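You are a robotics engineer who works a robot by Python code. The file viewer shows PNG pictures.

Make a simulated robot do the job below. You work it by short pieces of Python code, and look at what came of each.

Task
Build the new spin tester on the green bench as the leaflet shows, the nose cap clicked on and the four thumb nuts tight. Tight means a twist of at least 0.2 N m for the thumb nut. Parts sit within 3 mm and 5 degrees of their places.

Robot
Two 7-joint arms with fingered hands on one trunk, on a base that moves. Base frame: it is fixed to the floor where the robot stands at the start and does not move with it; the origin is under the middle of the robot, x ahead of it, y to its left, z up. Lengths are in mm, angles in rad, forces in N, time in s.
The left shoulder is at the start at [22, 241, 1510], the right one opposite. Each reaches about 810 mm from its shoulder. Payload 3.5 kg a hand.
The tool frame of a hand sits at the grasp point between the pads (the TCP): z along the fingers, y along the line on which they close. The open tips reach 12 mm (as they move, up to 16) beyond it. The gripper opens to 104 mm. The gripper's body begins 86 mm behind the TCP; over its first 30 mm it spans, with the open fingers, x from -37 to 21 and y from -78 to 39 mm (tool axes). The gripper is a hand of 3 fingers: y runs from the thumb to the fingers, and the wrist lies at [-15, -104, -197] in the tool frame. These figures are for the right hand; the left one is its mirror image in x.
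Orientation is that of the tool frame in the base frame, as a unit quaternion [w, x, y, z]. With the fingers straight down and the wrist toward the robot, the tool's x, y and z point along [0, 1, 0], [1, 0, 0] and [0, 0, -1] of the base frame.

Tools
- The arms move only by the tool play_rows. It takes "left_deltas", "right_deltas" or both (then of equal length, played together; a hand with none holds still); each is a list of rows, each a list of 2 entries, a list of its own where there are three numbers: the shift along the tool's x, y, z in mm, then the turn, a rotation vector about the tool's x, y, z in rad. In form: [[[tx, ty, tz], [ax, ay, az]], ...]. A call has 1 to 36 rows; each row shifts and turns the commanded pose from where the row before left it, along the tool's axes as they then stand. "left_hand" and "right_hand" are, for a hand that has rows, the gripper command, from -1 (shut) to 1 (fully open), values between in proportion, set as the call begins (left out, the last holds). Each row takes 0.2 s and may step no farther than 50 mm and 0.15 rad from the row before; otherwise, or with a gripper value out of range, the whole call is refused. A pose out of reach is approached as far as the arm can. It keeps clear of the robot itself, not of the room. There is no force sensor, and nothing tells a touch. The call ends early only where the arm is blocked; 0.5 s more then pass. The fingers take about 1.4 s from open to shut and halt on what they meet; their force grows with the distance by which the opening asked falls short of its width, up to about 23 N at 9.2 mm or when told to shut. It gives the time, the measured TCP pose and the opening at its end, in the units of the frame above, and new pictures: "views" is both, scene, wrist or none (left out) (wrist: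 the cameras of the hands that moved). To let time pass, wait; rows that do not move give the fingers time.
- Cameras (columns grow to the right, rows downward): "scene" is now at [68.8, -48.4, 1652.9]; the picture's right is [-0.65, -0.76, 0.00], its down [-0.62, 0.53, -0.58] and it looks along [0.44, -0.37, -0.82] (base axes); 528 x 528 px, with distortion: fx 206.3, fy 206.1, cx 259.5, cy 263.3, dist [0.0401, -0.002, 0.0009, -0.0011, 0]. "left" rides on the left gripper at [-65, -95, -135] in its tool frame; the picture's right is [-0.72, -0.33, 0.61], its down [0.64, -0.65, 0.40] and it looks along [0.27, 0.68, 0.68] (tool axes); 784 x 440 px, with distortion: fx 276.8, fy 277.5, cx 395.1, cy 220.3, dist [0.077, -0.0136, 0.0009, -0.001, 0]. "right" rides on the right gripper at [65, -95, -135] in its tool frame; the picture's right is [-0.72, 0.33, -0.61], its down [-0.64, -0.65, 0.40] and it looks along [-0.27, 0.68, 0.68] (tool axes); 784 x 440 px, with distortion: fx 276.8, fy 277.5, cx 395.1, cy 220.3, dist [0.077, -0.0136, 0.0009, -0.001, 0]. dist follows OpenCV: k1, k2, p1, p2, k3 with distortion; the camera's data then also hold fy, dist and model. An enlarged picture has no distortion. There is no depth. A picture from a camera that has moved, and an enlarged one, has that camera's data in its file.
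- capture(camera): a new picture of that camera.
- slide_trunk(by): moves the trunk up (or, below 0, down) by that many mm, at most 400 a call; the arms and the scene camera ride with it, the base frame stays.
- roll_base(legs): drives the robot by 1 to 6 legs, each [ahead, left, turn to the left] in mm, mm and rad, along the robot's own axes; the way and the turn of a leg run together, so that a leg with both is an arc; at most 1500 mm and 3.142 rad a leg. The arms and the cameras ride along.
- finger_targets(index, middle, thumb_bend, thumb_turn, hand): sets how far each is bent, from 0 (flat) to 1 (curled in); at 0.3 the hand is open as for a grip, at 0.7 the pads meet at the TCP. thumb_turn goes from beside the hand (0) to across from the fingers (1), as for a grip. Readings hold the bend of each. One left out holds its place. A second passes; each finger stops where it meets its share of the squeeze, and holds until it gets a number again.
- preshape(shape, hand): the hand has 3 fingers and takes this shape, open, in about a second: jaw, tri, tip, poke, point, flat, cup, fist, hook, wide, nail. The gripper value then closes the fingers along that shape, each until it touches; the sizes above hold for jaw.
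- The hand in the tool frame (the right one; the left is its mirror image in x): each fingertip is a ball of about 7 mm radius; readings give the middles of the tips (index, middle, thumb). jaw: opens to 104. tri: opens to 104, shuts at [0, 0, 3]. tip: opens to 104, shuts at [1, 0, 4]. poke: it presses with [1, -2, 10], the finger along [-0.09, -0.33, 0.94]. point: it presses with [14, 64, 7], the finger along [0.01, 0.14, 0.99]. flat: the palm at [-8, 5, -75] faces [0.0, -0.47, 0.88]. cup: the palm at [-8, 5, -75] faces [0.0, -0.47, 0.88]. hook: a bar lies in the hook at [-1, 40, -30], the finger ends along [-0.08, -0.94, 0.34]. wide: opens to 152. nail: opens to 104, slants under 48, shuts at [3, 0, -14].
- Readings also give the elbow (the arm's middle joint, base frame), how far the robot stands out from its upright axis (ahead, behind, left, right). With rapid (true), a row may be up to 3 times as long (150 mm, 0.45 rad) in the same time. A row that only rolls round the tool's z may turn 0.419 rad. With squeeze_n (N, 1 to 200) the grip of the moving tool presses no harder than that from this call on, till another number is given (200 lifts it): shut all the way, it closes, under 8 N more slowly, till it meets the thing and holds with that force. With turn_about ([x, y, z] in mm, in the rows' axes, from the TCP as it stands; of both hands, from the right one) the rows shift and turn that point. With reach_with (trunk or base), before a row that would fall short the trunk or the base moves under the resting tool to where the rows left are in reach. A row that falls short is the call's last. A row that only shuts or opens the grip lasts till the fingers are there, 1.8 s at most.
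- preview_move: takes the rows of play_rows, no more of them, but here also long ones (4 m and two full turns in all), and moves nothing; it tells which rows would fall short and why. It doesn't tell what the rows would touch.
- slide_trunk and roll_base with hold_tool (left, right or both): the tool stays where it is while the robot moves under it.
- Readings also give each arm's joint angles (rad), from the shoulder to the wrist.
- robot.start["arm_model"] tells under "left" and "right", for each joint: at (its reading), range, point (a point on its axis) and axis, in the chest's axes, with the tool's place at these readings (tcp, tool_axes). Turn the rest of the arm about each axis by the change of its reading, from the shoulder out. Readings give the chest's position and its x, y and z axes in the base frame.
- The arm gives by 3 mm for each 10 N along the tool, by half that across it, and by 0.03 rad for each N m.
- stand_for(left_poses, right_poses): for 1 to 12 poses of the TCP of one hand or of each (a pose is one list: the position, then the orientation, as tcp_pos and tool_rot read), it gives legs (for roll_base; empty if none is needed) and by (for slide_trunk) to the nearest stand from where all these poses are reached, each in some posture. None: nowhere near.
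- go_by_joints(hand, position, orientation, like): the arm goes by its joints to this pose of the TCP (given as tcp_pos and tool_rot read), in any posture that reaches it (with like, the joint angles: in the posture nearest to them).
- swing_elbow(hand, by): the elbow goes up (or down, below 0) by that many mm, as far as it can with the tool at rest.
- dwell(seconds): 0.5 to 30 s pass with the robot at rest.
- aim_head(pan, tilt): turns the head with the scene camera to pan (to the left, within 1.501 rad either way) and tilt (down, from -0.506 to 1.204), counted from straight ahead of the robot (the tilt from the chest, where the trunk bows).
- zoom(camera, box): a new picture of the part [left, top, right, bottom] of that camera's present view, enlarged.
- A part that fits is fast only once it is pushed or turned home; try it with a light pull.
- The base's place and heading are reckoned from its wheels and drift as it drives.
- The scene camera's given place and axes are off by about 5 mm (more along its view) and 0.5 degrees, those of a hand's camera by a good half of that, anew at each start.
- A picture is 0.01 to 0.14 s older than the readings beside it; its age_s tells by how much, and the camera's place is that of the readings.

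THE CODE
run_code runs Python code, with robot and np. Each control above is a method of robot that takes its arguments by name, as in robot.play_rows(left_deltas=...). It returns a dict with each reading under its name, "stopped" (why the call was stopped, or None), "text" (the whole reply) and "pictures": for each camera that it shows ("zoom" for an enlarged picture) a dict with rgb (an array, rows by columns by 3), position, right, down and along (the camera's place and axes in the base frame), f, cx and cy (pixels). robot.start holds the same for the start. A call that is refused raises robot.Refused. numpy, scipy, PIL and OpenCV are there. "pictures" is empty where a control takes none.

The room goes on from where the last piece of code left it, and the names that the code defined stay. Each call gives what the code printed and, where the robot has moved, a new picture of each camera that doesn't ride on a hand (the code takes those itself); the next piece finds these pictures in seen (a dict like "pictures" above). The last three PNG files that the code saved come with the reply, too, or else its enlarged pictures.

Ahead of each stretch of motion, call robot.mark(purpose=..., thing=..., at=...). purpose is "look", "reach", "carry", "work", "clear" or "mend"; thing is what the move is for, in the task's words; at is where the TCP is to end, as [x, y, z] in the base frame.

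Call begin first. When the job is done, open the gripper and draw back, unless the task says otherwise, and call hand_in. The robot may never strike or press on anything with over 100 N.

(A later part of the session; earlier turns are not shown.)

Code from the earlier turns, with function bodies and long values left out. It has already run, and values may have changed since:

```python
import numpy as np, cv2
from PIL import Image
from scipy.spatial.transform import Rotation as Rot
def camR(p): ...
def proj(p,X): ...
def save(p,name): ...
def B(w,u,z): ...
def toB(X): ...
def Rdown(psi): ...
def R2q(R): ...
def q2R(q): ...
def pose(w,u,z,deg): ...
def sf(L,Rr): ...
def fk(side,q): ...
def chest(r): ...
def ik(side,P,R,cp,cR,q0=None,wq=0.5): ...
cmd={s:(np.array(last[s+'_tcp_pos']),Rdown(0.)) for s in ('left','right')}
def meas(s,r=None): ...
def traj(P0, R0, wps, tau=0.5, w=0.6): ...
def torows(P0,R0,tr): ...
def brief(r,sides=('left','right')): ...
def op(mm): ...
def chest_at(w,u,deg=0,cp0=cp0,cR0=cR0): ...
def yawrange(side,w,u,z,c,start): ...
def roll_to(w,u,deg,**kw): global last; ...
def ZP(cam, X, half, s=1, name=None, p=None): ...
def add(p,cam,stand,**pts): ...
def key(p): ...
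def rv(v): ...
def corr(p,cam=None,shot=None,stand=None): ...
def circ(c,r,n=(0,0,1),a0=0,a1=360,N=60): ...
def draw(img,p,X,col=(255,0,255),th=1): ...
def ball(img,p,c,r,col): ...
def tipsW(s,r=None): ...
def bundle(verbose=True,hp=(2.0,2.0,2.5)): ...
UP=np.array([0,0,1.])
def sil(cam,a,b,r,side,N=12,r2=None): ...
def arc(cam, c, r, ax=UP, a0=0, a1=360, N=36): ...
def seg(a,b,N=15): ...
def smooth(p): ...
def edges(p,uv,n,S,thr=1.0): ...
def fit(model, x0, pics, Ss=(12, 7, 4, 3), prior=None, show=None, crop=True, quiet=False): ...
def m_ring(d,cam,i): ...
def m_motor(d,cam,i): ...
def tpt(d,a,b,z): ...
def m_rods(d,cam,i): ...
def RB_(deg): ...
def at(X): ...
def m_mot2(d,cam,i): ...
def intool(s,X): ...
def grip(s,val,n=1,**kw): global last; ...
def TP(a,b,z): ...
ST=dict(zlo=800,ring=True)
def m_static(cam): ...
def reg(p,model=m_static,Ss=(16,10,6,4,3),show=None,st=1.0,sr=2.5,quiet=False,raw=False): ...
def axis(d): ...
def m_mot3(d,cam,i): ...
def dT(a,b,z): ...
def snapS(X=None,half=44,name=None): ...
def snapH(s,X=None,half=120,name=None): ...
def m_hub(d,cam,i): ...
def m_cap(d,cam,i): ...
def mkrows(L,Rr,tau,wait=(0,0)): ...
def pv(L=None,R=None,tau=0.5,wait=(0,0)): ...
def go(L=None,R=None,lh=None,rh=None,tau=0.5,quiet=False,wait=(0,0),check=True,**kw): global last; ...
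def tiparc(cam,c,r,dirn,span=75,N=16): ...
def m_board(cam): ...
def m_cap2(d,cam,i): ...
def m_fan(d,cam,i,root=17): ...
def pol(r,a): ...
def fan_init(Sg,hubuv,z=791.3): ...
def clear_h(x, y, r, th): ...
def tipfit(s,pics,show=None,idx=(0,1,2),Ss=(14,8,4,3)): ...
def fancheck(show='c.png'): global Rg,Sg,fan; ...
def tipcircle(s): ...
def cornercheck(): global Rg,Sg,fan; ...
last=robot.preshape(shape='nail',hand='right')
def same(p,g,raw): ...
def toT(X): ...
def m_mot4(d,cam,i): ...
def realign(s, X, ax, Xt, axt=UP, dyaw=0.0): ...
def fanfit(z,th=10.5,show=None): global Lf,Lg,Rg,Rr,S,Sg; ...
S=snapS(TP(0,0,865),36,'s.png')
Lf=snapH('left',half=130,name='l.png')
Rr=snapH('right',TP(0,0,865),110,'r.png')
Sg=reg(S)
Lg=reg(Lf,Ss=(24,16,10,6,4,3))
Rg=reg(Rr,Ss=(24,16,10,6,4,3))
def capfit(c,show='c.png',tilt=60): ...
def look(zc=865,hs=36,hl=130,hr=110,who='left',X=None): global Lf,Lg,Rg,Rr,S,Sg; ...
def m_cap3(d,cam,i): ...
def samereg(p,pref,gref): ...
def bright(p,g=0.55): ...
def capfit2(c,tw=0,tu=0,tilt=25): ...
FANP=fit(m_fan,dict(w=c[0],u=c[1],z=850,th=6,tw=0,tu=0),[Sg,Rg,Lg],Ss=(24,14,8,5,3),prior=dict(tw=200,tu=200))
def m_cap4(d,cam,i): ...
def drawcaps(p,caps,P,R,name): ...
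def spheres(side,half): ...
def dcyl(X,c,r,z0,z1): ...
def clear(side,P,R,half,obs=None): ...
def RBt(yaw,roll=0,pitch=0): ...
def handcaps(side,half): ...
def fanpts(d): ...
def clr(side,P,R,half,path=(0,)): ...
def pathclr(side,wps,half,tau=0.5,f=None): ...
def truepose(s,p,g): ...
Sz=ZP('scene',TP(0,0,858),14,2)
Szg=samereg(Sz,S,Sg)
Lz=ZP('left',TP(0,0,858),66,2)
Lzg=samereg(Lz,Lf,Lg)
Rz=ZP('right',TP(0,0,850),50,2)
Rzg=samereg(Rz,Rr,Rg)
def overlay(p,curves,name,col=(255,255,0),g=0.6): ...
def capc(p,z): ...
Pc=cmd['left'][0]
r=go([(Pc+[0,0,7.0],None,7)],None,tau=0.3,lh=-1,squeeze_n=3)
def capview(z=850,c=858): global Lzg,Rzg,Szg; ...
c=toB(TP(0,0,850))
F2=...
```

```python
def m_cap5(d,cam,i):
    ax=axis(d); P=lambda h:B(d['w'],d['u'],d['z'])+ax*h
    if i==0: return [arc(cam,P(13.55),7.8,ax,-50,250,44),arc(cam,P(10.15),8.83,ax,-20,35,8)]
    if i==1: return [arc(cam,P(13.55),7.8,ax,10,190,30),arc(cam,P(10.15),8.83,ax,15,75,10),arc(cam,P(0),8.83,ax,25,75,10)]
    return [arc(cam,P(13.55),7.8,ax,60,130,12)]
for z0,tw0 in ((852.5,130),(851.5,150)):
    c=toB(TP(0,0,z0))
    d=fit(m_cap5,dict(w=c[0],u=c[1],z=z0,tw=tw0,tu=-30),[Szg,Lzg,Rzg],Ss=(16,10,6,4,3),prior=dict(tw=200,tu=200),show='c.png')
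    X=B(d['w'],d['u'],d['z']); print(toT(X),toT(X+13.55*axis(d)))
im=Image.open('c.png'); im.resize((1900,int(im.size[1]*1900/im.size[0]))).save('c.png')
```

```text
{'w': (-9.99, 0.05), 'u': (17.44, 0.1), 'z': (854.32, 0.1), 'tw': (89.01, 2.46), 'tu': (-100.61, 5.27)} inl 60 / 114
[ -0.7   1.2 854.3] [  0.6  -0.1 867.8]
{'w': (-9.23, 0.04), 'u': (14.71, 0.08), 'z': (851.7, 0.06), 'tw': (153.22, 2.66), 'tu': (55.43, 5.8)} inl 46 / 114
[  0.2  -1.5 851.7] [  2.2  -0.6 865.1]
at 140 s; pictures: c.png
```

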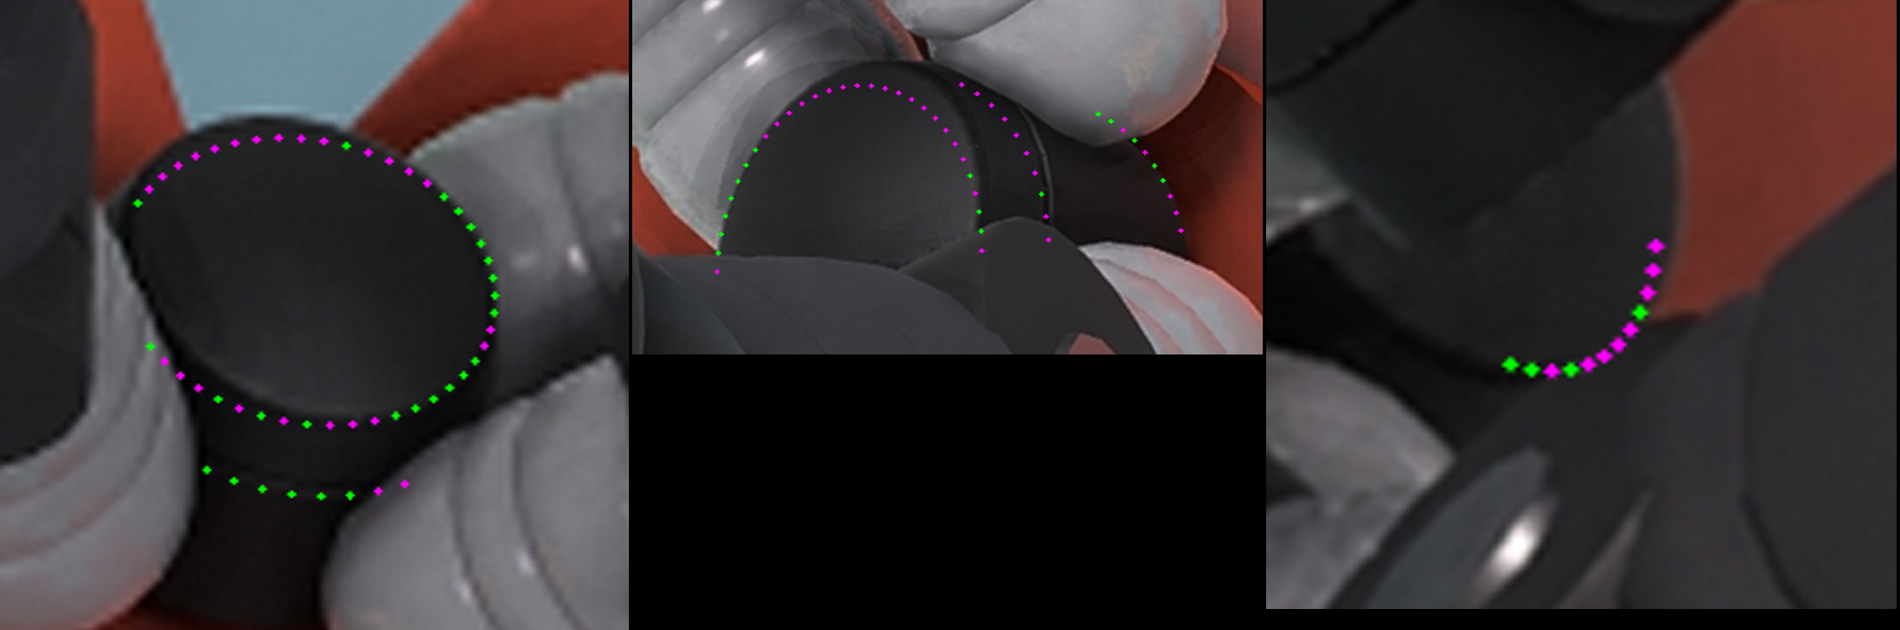

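```python
def score(model,d,pics):
    n=0;s=0
    for i,p in enumerate(pics):
        cs=[proj(p,c) for c in model(d,p['position'],i)]
        t=np.concatenate([np.gradient(c,axis=0) for c in cs]); t/=np.linalg.norm(t,axis=1)[:,None]+1e-9
        off,ok=edges(p,np.concatenate(cs),np.stack([t[:,1],-t[:,0]],1),5); s+=(ok*np.exp(-0.5*(off/1.5)**2)).sum(); n+=len(ok)
    return s/n
def multifit(model,starts,pics,show=None,**kw):
    res=[]
    for x0 in starts:
        d=fit(model,x0,pics,quiet=True,**kw); res.append((score(model,d,pics),d))
    res.sort(key=lambda x:-x[0]); 
    for s_,d in res[:3]: print(round(s_,3),{k:round(float(v),1) for k,v in d.items()})
    d=res[0][1]
    if show:
        fit(model,d,pics,Ss=(3,),prior={k:1e-3 for k in d},show=show,quiet=True); im=Image.open(show)
        if im.size[0]>1900: im.resize((1900,int(im.size[1]*1900/im.size[0]))).save(show)
    return d
st=[]
for z0 in (851.5,852.5,853.5):
    for tw0 in (120,200):
        for tu0 in (-60,0):
            c=toB(TP(-0.3,0.3,z0)); st.append(dict(w=c[0],u=c[1],z=z0,tw=tw0,tu=tu0))
d=multifit(m_cap5,st,[Szg,Lzg,Rzg],show='c.png',Ss=(16,10,6,4,3),prior=dict(tw=200,tu=200))
X=B(d['w'],d['u'],d['z']); print(toT(X),toT(X+13.55*axis(d)))
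```

```text
0.535 {'w': -10.0, 'u': 17.4, 'z': 854.3, 'tw': 88.7, 'tu': -99.9}
0.535 {'w': -10.0, 'u': 17.4, 'z': 854.3, 'tw': 89.0, 'tu': -100.0}
0.535 {'w': -10.0, 'u': 17.4, 'z': 854.3, 'tw': 88.8, 'tu': -100.3}
[ -0.7   1.2 854.3] [  0.6  -0.1 867.7]
at 140 s; pictures: c.png
```

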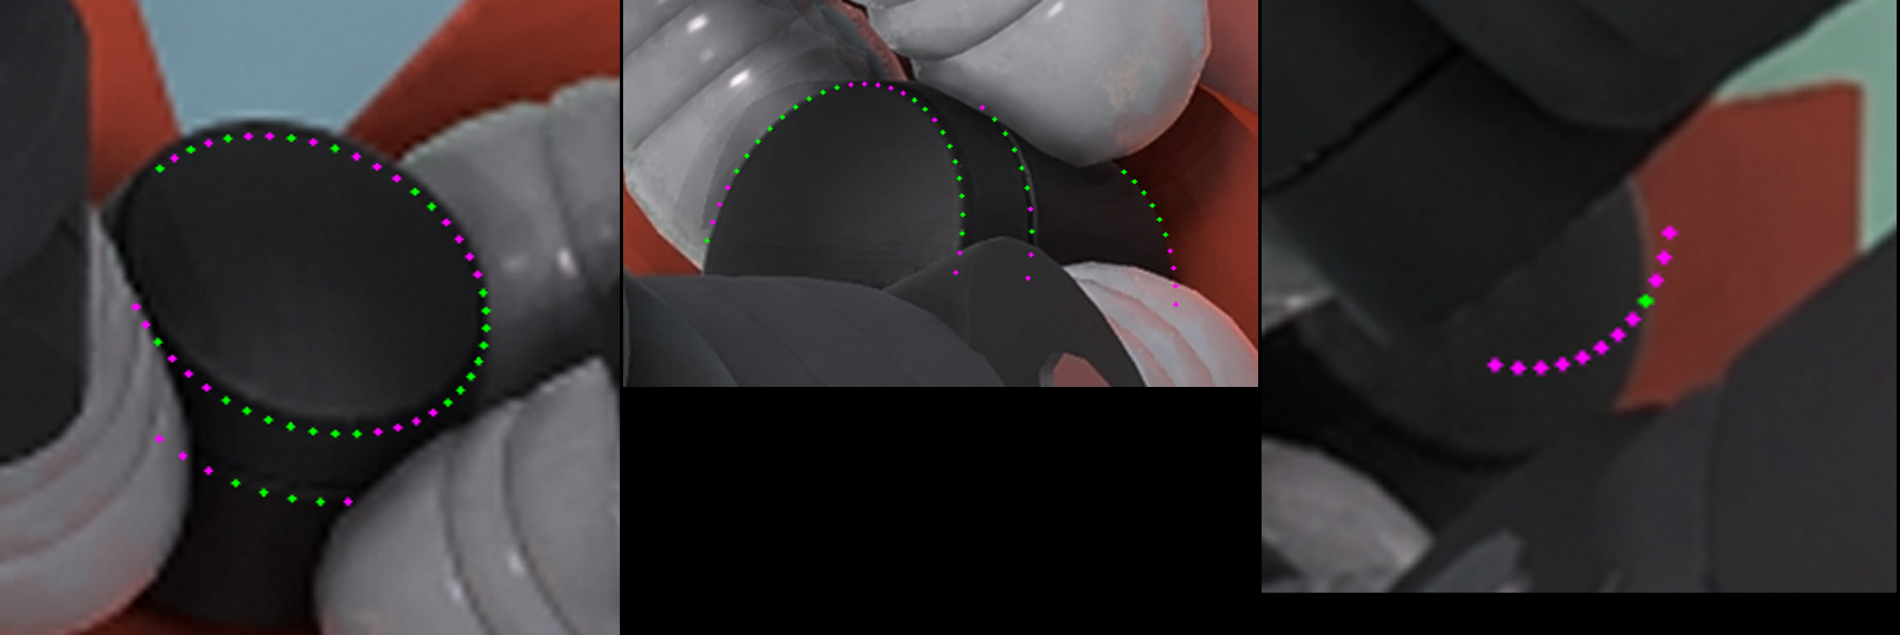

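```python
for q,p in ((Sg,S),(Lg,Lf),(Rg,Rr)): print(q['position']-corr(p)['position'],Rot.from_matrix(camR(q).T@camR(corr(p))).as_rotvec()*1000)
def m_cap6(d,cam,i):
    ax=axis(d); P=lambda h:B(d['w'],d['u'],d['z'])+ax*h
    if i==0: return [arc(cam,P(13.55),7.8,ax,-50,250,44),arc(cam,P(10.15),8.83,ax,-20,35,8),arc(cam,P(0),8.83,ax,-25,25,8)]
    return [arc(cam,P(13.55),7.8,ax,10,150,24)]
st=[]
for z0 in (850.5,851.5,852.5):
    for tw0 in (120,200):
        for tu0 in (-60,0):
            c=toB(TP(0.3,0.3,z0)); st.append(dict(w=c[0],u=c[1],z=z0,tw=tw0,tu=tu0))
d=multifit(m_cap6,st,[Szg,Rzg],show='c.png',Ss=(16,10,6,4,3),prior=dict(tw=200,tu=200))
X=B(d['w'],d['u'],d['z']); print(toT(X),toT(X+13.55*axis(d)))
overlay(Lzg,m_cap5(d,Lzg['position'],1)+m_fan(FANP,Lzg['position'],0),'l.png')
```

```text
[-0.1  0.7 -1.1] [-1.6 -0.6 -0.8]
[ 0.3  0.4 -0.8] [-9.9 12.6 -1.5]
[ 0.1  1.5 -0.5] [-2.1 -2.2 -1. ]
0.608 {'w': -8.0, 'u': 16.7, 'z': 852.2, 'tw': 80.5, 'tu': -102.0}
0.607 {'w': -8.0, 'u': 16.7, 'z': 852.2, 'tw': 80.9, 'tu': -100.4}
0.607 {'w': -8.0, 'u': 16.7, 'z': 852.3, 'tw': 81.9, 'tu': -101.3}
[  1.4   0.5 852.2] [  2.5  -0.8 865.6]
at 140 s; pictures: c.png, l.png
```

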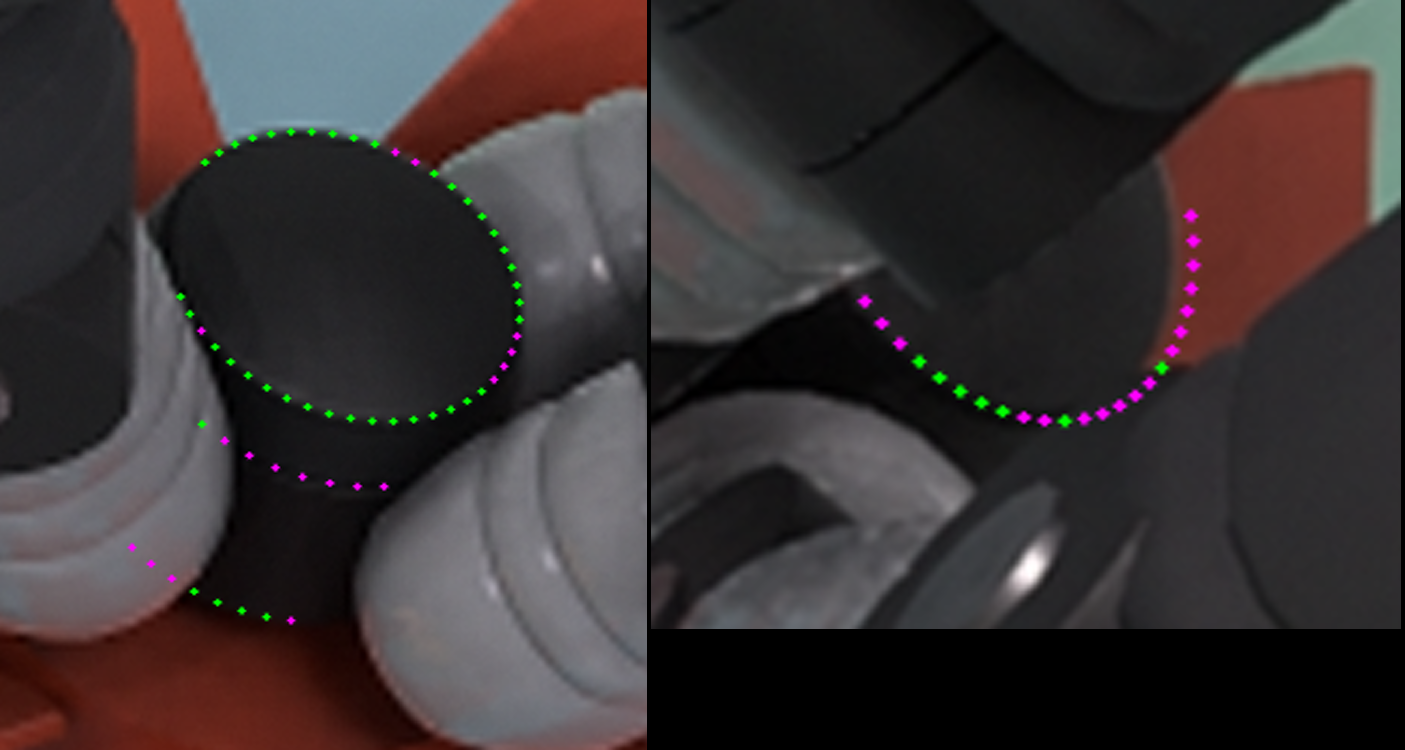

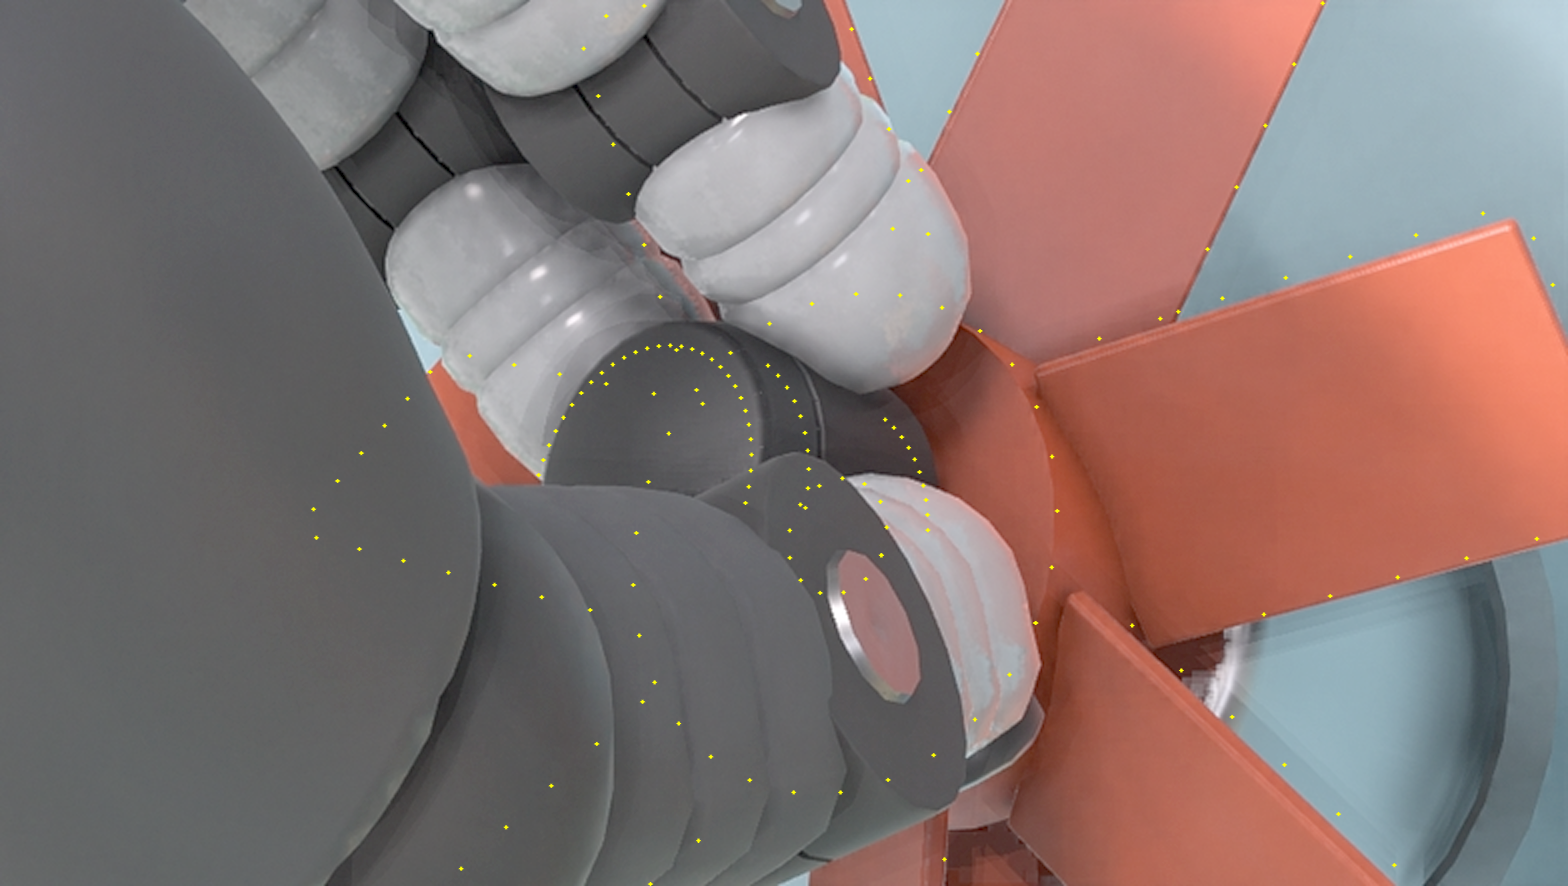

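```python
Pc=cmd['left'][0]
r=go([(Pc+dT(1.0,0,1.2),None,5)],None,tau=0.2)
r=grip('left',op(21),2)
ST['more']=[]
capview(852)
```

```text
3 rows: ['every row is in reach']
left P [ 477.  -670.2  866.9] B [-13.2  16.8 866.9] err [-0.4  0.1 -1.2] rot mrad [ 0.9  3.3 -5.5] w 8.3 q [1.28, 0.14, -1.47, 1.36, 1.35, -0.97, -0.28]
t 141.2 stopped None [] chest [148.6, -406.5, 1211.5]
left width 20.2 tips [[-6.3, 17.2, 3.3], [11.4, 17.5, 4.2], [0.0, -18.7, 3.2]] bend [0.62, 0.62, 0.62, 1.0] t 142.6 None
at 143 s; pictures: scene, s.png, l.png, r.png
```

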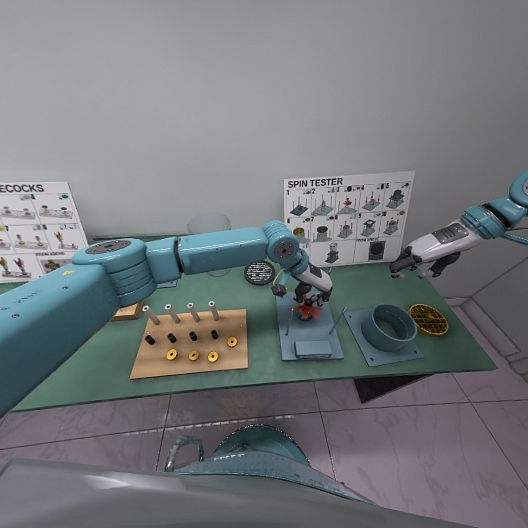

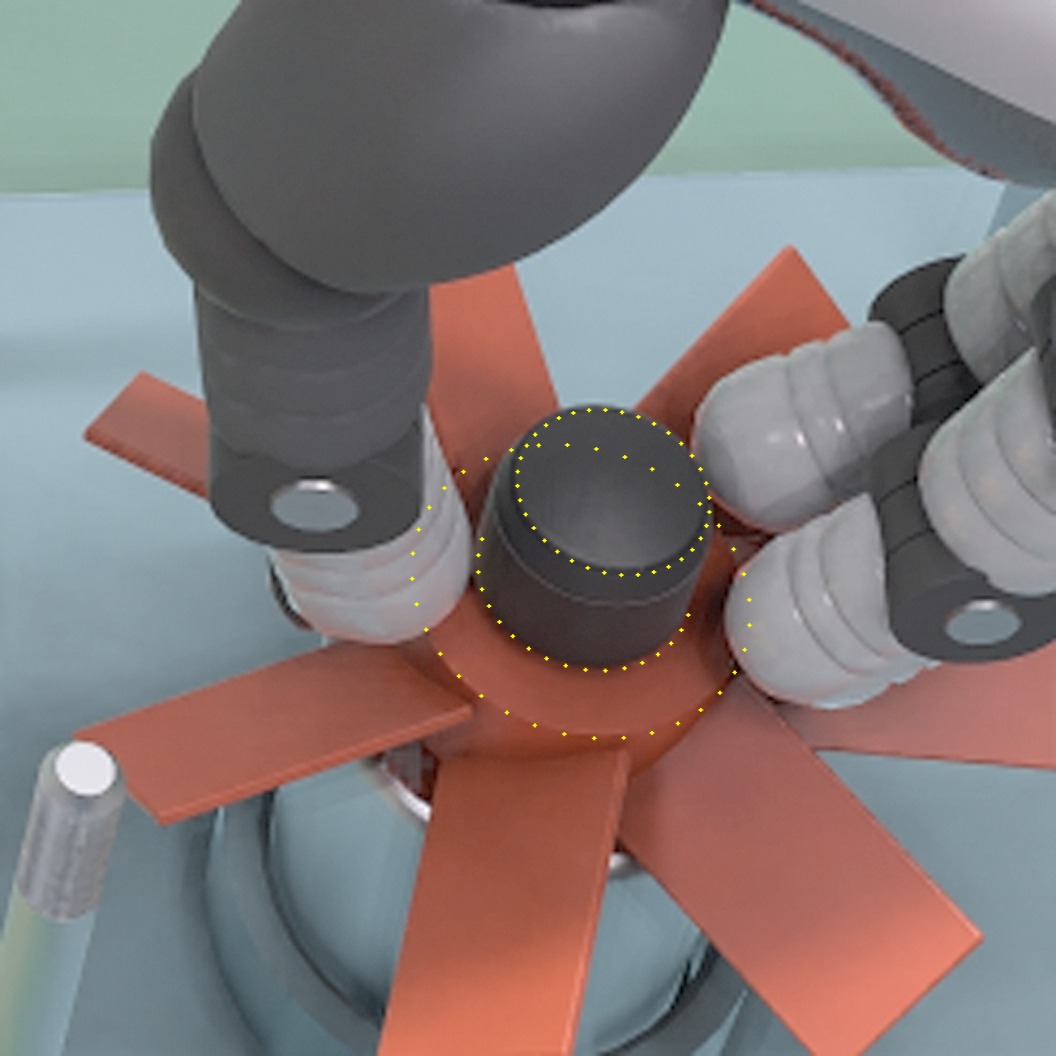

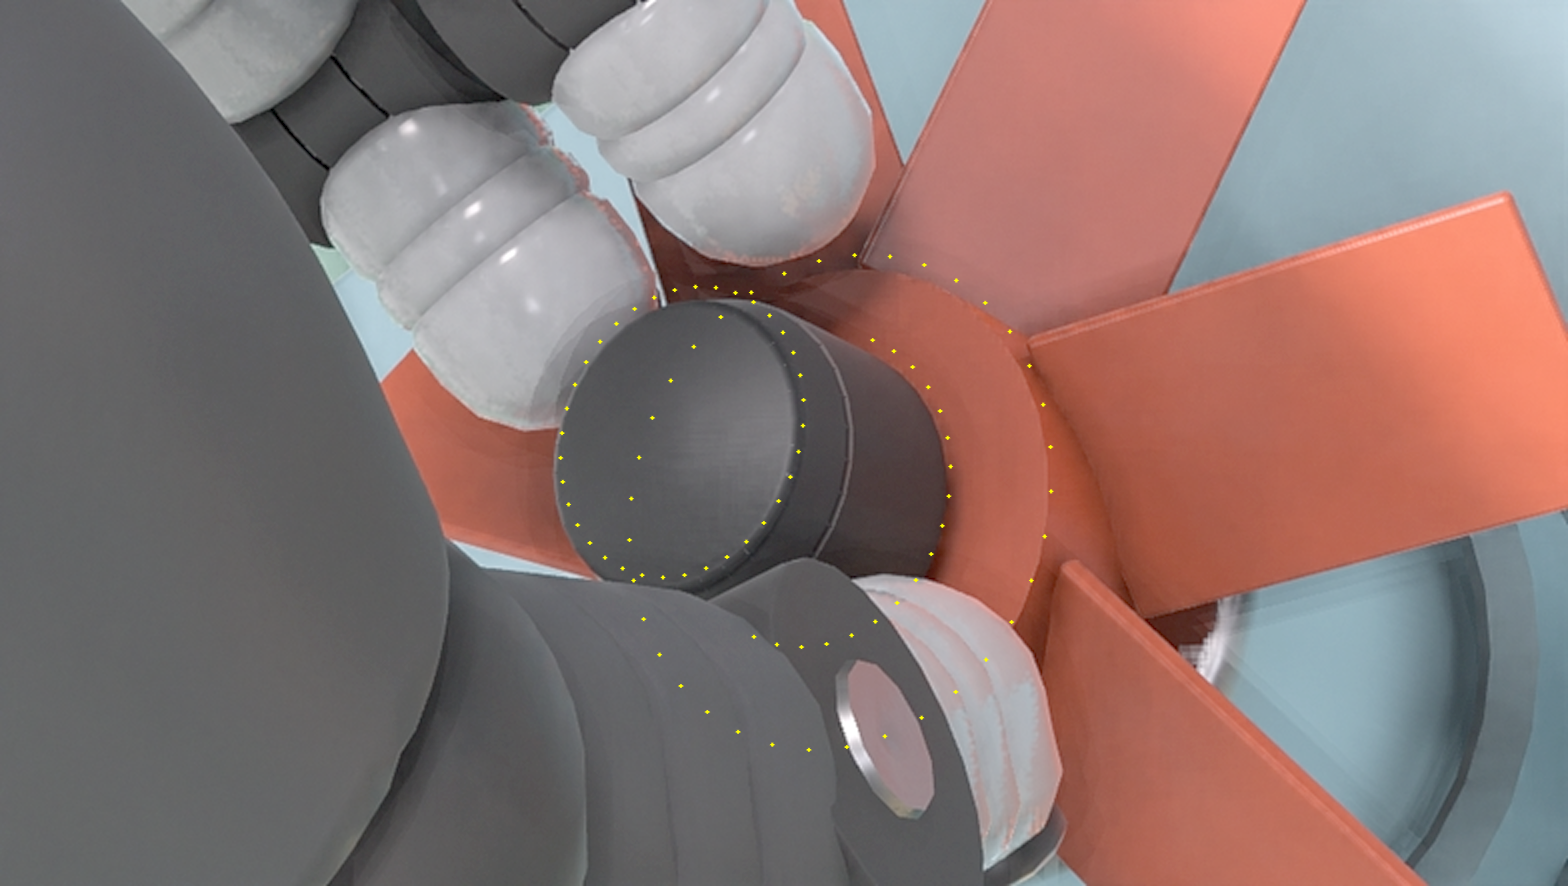

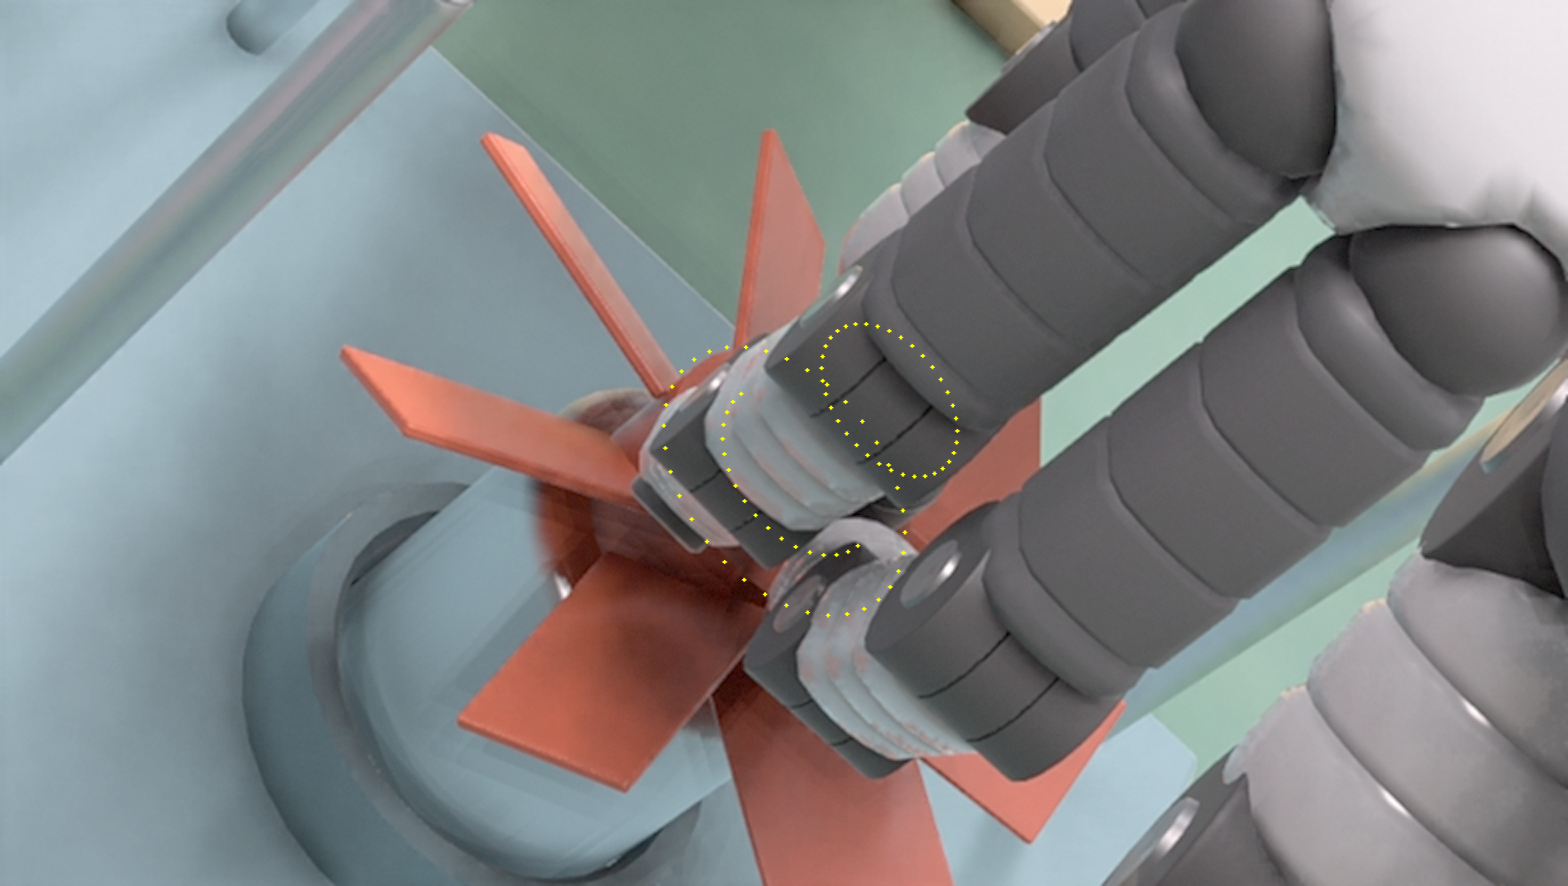

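```python
Pc,Rc=cmd['left']
Rp=RBt(-92,-3.5,-8); PT=np.array([2.2,3.6,3.6])
Pup=TP(0.2,0,883)-Rp@PT
robot.mark(purpose='work',thing='nose cap',at=at(Pup+[0,0,-19]))
r=go([(Pc+[0,0,15],None,35),(Pup,Rp,35,0.4)],None,tau=0.3)
look(); save(S,'s0.png')
r=grip('left',-1,1,squeeze_n=200)
look(); Pt,Rt=truepose('left',Lf,Lg); print('true-cmd',Pt-cmd['left'][0])
for t in last['left_fingertips']: print(toT(Pt+Rt@t))
save(snapS(TP(0,0,865),20),'s.png'); save(Lf,'l.png')
```

```text
7 rows: ['every row is in reach']
left P [ 479.5 -668.2  885.2] B [-11.4  19.4 885.2] err [-0.6 -0.8 -1. ] rot mrad [-1.1 -4.7 -8.8] w 20.2 q [1.21, 0.26, -1.38, 1.47, 1.41, -0.85, -0.37]
t 144.5 stopped None [] chest [148.7, -406.5, 1211.5]
left width 0.1 tips [[-5.6, 2.9, 5.0], [11.0, 1.0, 2.7], [0.5, -3.9, 2.1]] bend [0.7, 0.71, 0.7, 1.0] t 145.9 None
true-cmd [-0.2 -1.5 -1.7]
[ -7.4  -1.  880.3]
[  9.3   1.2 881.4]
[ -1.2   6.1 881.9]
at 147 s; pictures: scene, s0.png, s.png, l.png
```

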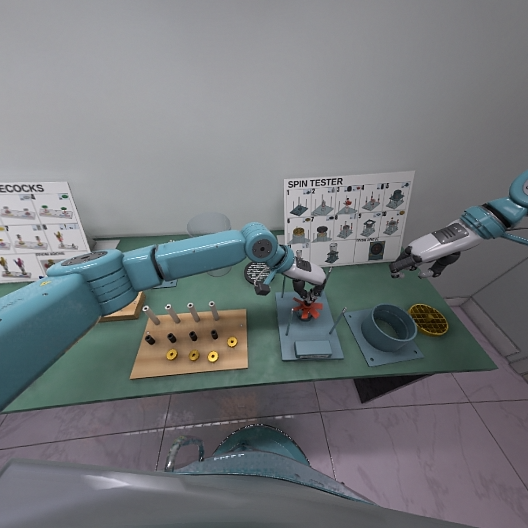

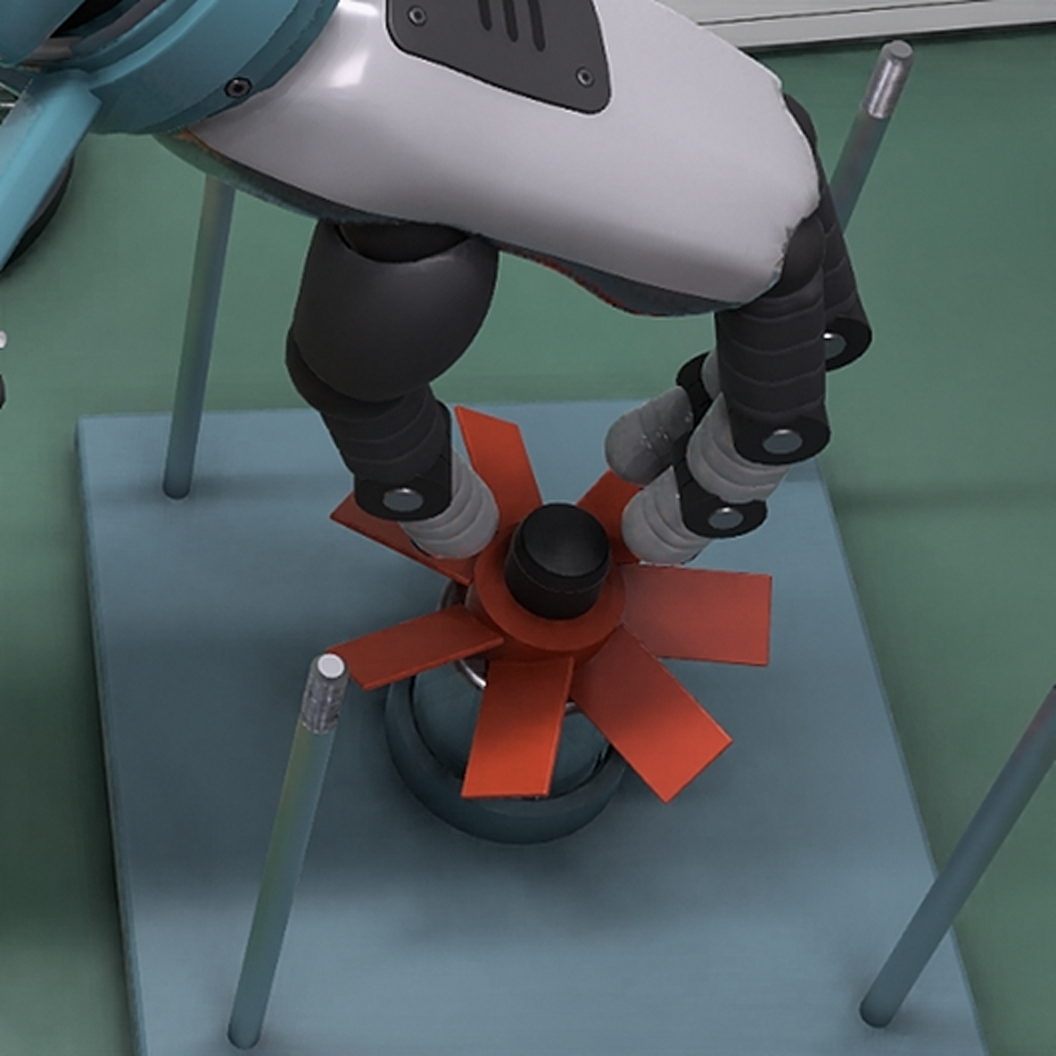

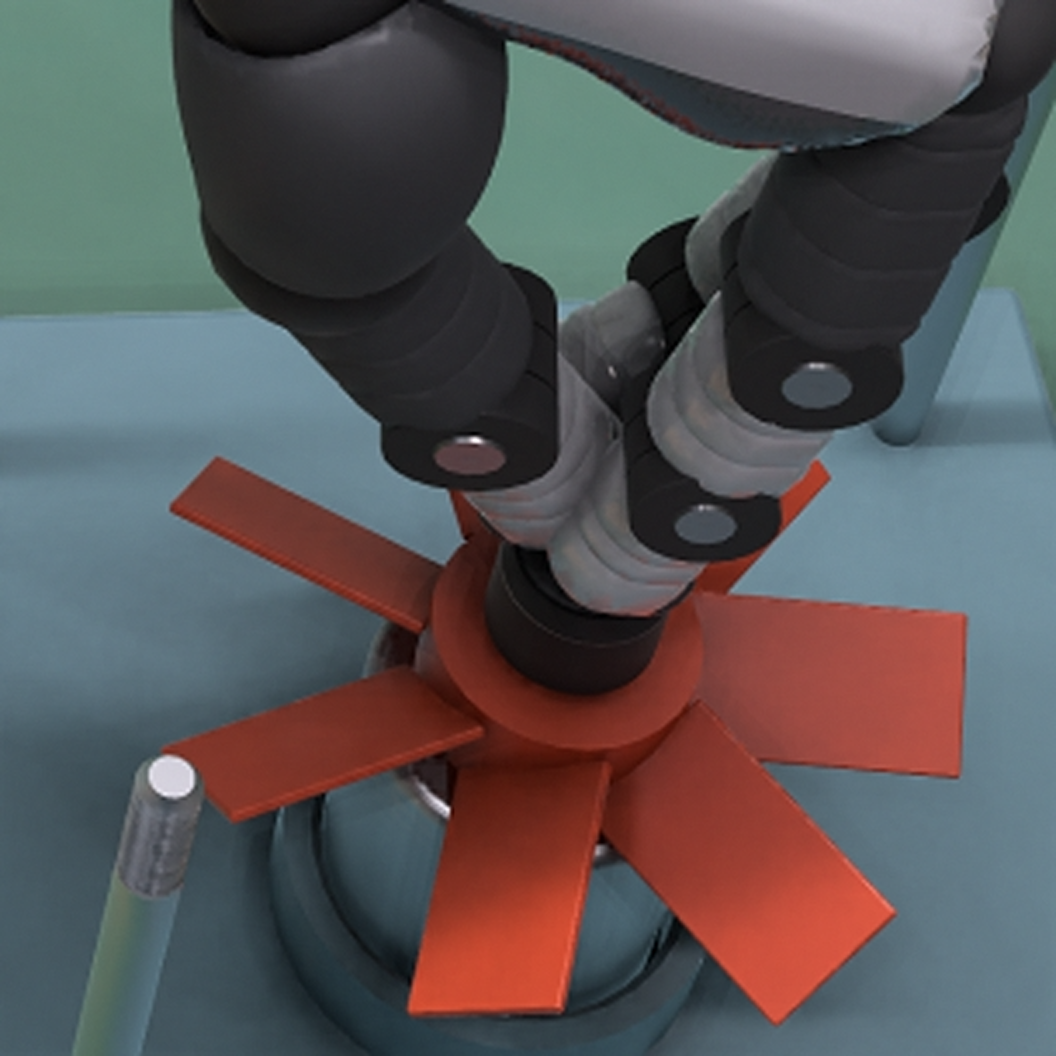

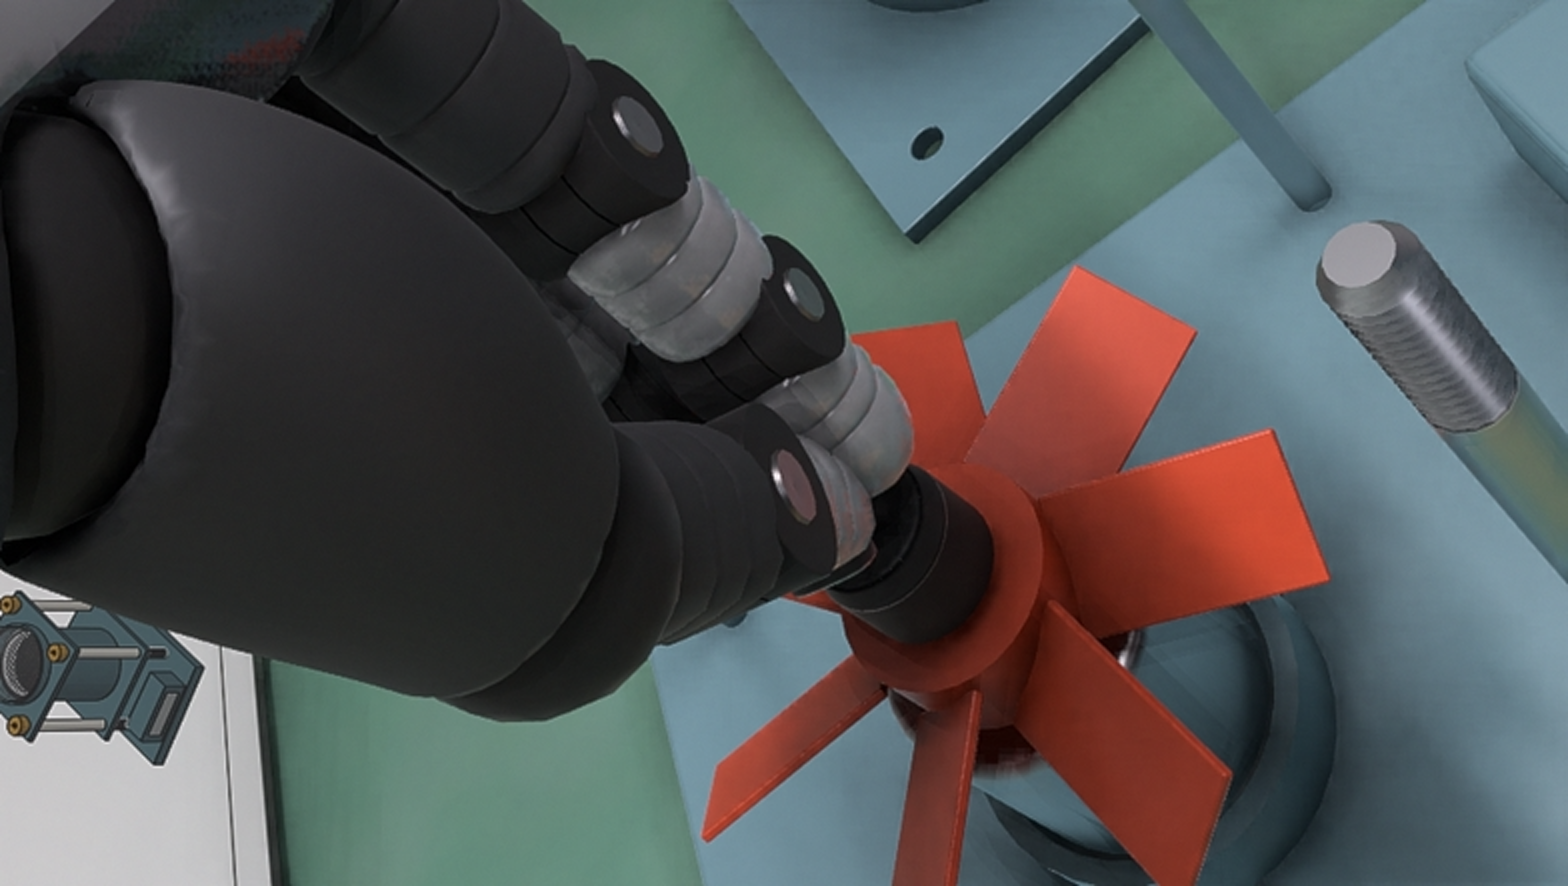

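```python
Pc=cmd['left'][0]; e0=Pt[2]-Pc[2]
r=go([(Pc+dT(-0.5,-1.2,-6),None,20),(Pc+dT(-0.5,-1.2,-16.5),None,9)],None,tau=0.3)
look(); Pt,Rt=truepose('left',Lf,Lg); print('true-cmd',Pt-cmd['left'][0],'e0',e0,r['left_fingertips'])
for t in last['left_fingertips']: print(toT(Pt+Rt@t))
capview(850)
```

```text
9 rows: ['every row is in reach']
left P [ 479.3 -669.1  876.9] B [-11.3  18.5 876.9] err [ 0.1 -0.7  7.2] rot mrad [-7.5 -7.5 -6.3] w 0.1 q [1.19, 0.25, -1.38, 1.45, 1.4, -0.83, -0.39]
t 148.7 stopped None [] chest [147.9, -404.4, 1212.4]
true-cmd [0.4 0.7 8. ] e0 -1.6930487135616659 [[-5.9, 3.2, 3.2], [11.4, 1.3, 1.7], [1.2, -1.1, 0.4]]
[ -8.2  -0.  875.3]
[  9.2   2.1 875.5]
[ -1.    4.6 877.1]
at 149 s; pictures: scene, s.png, l.png, r.png
```

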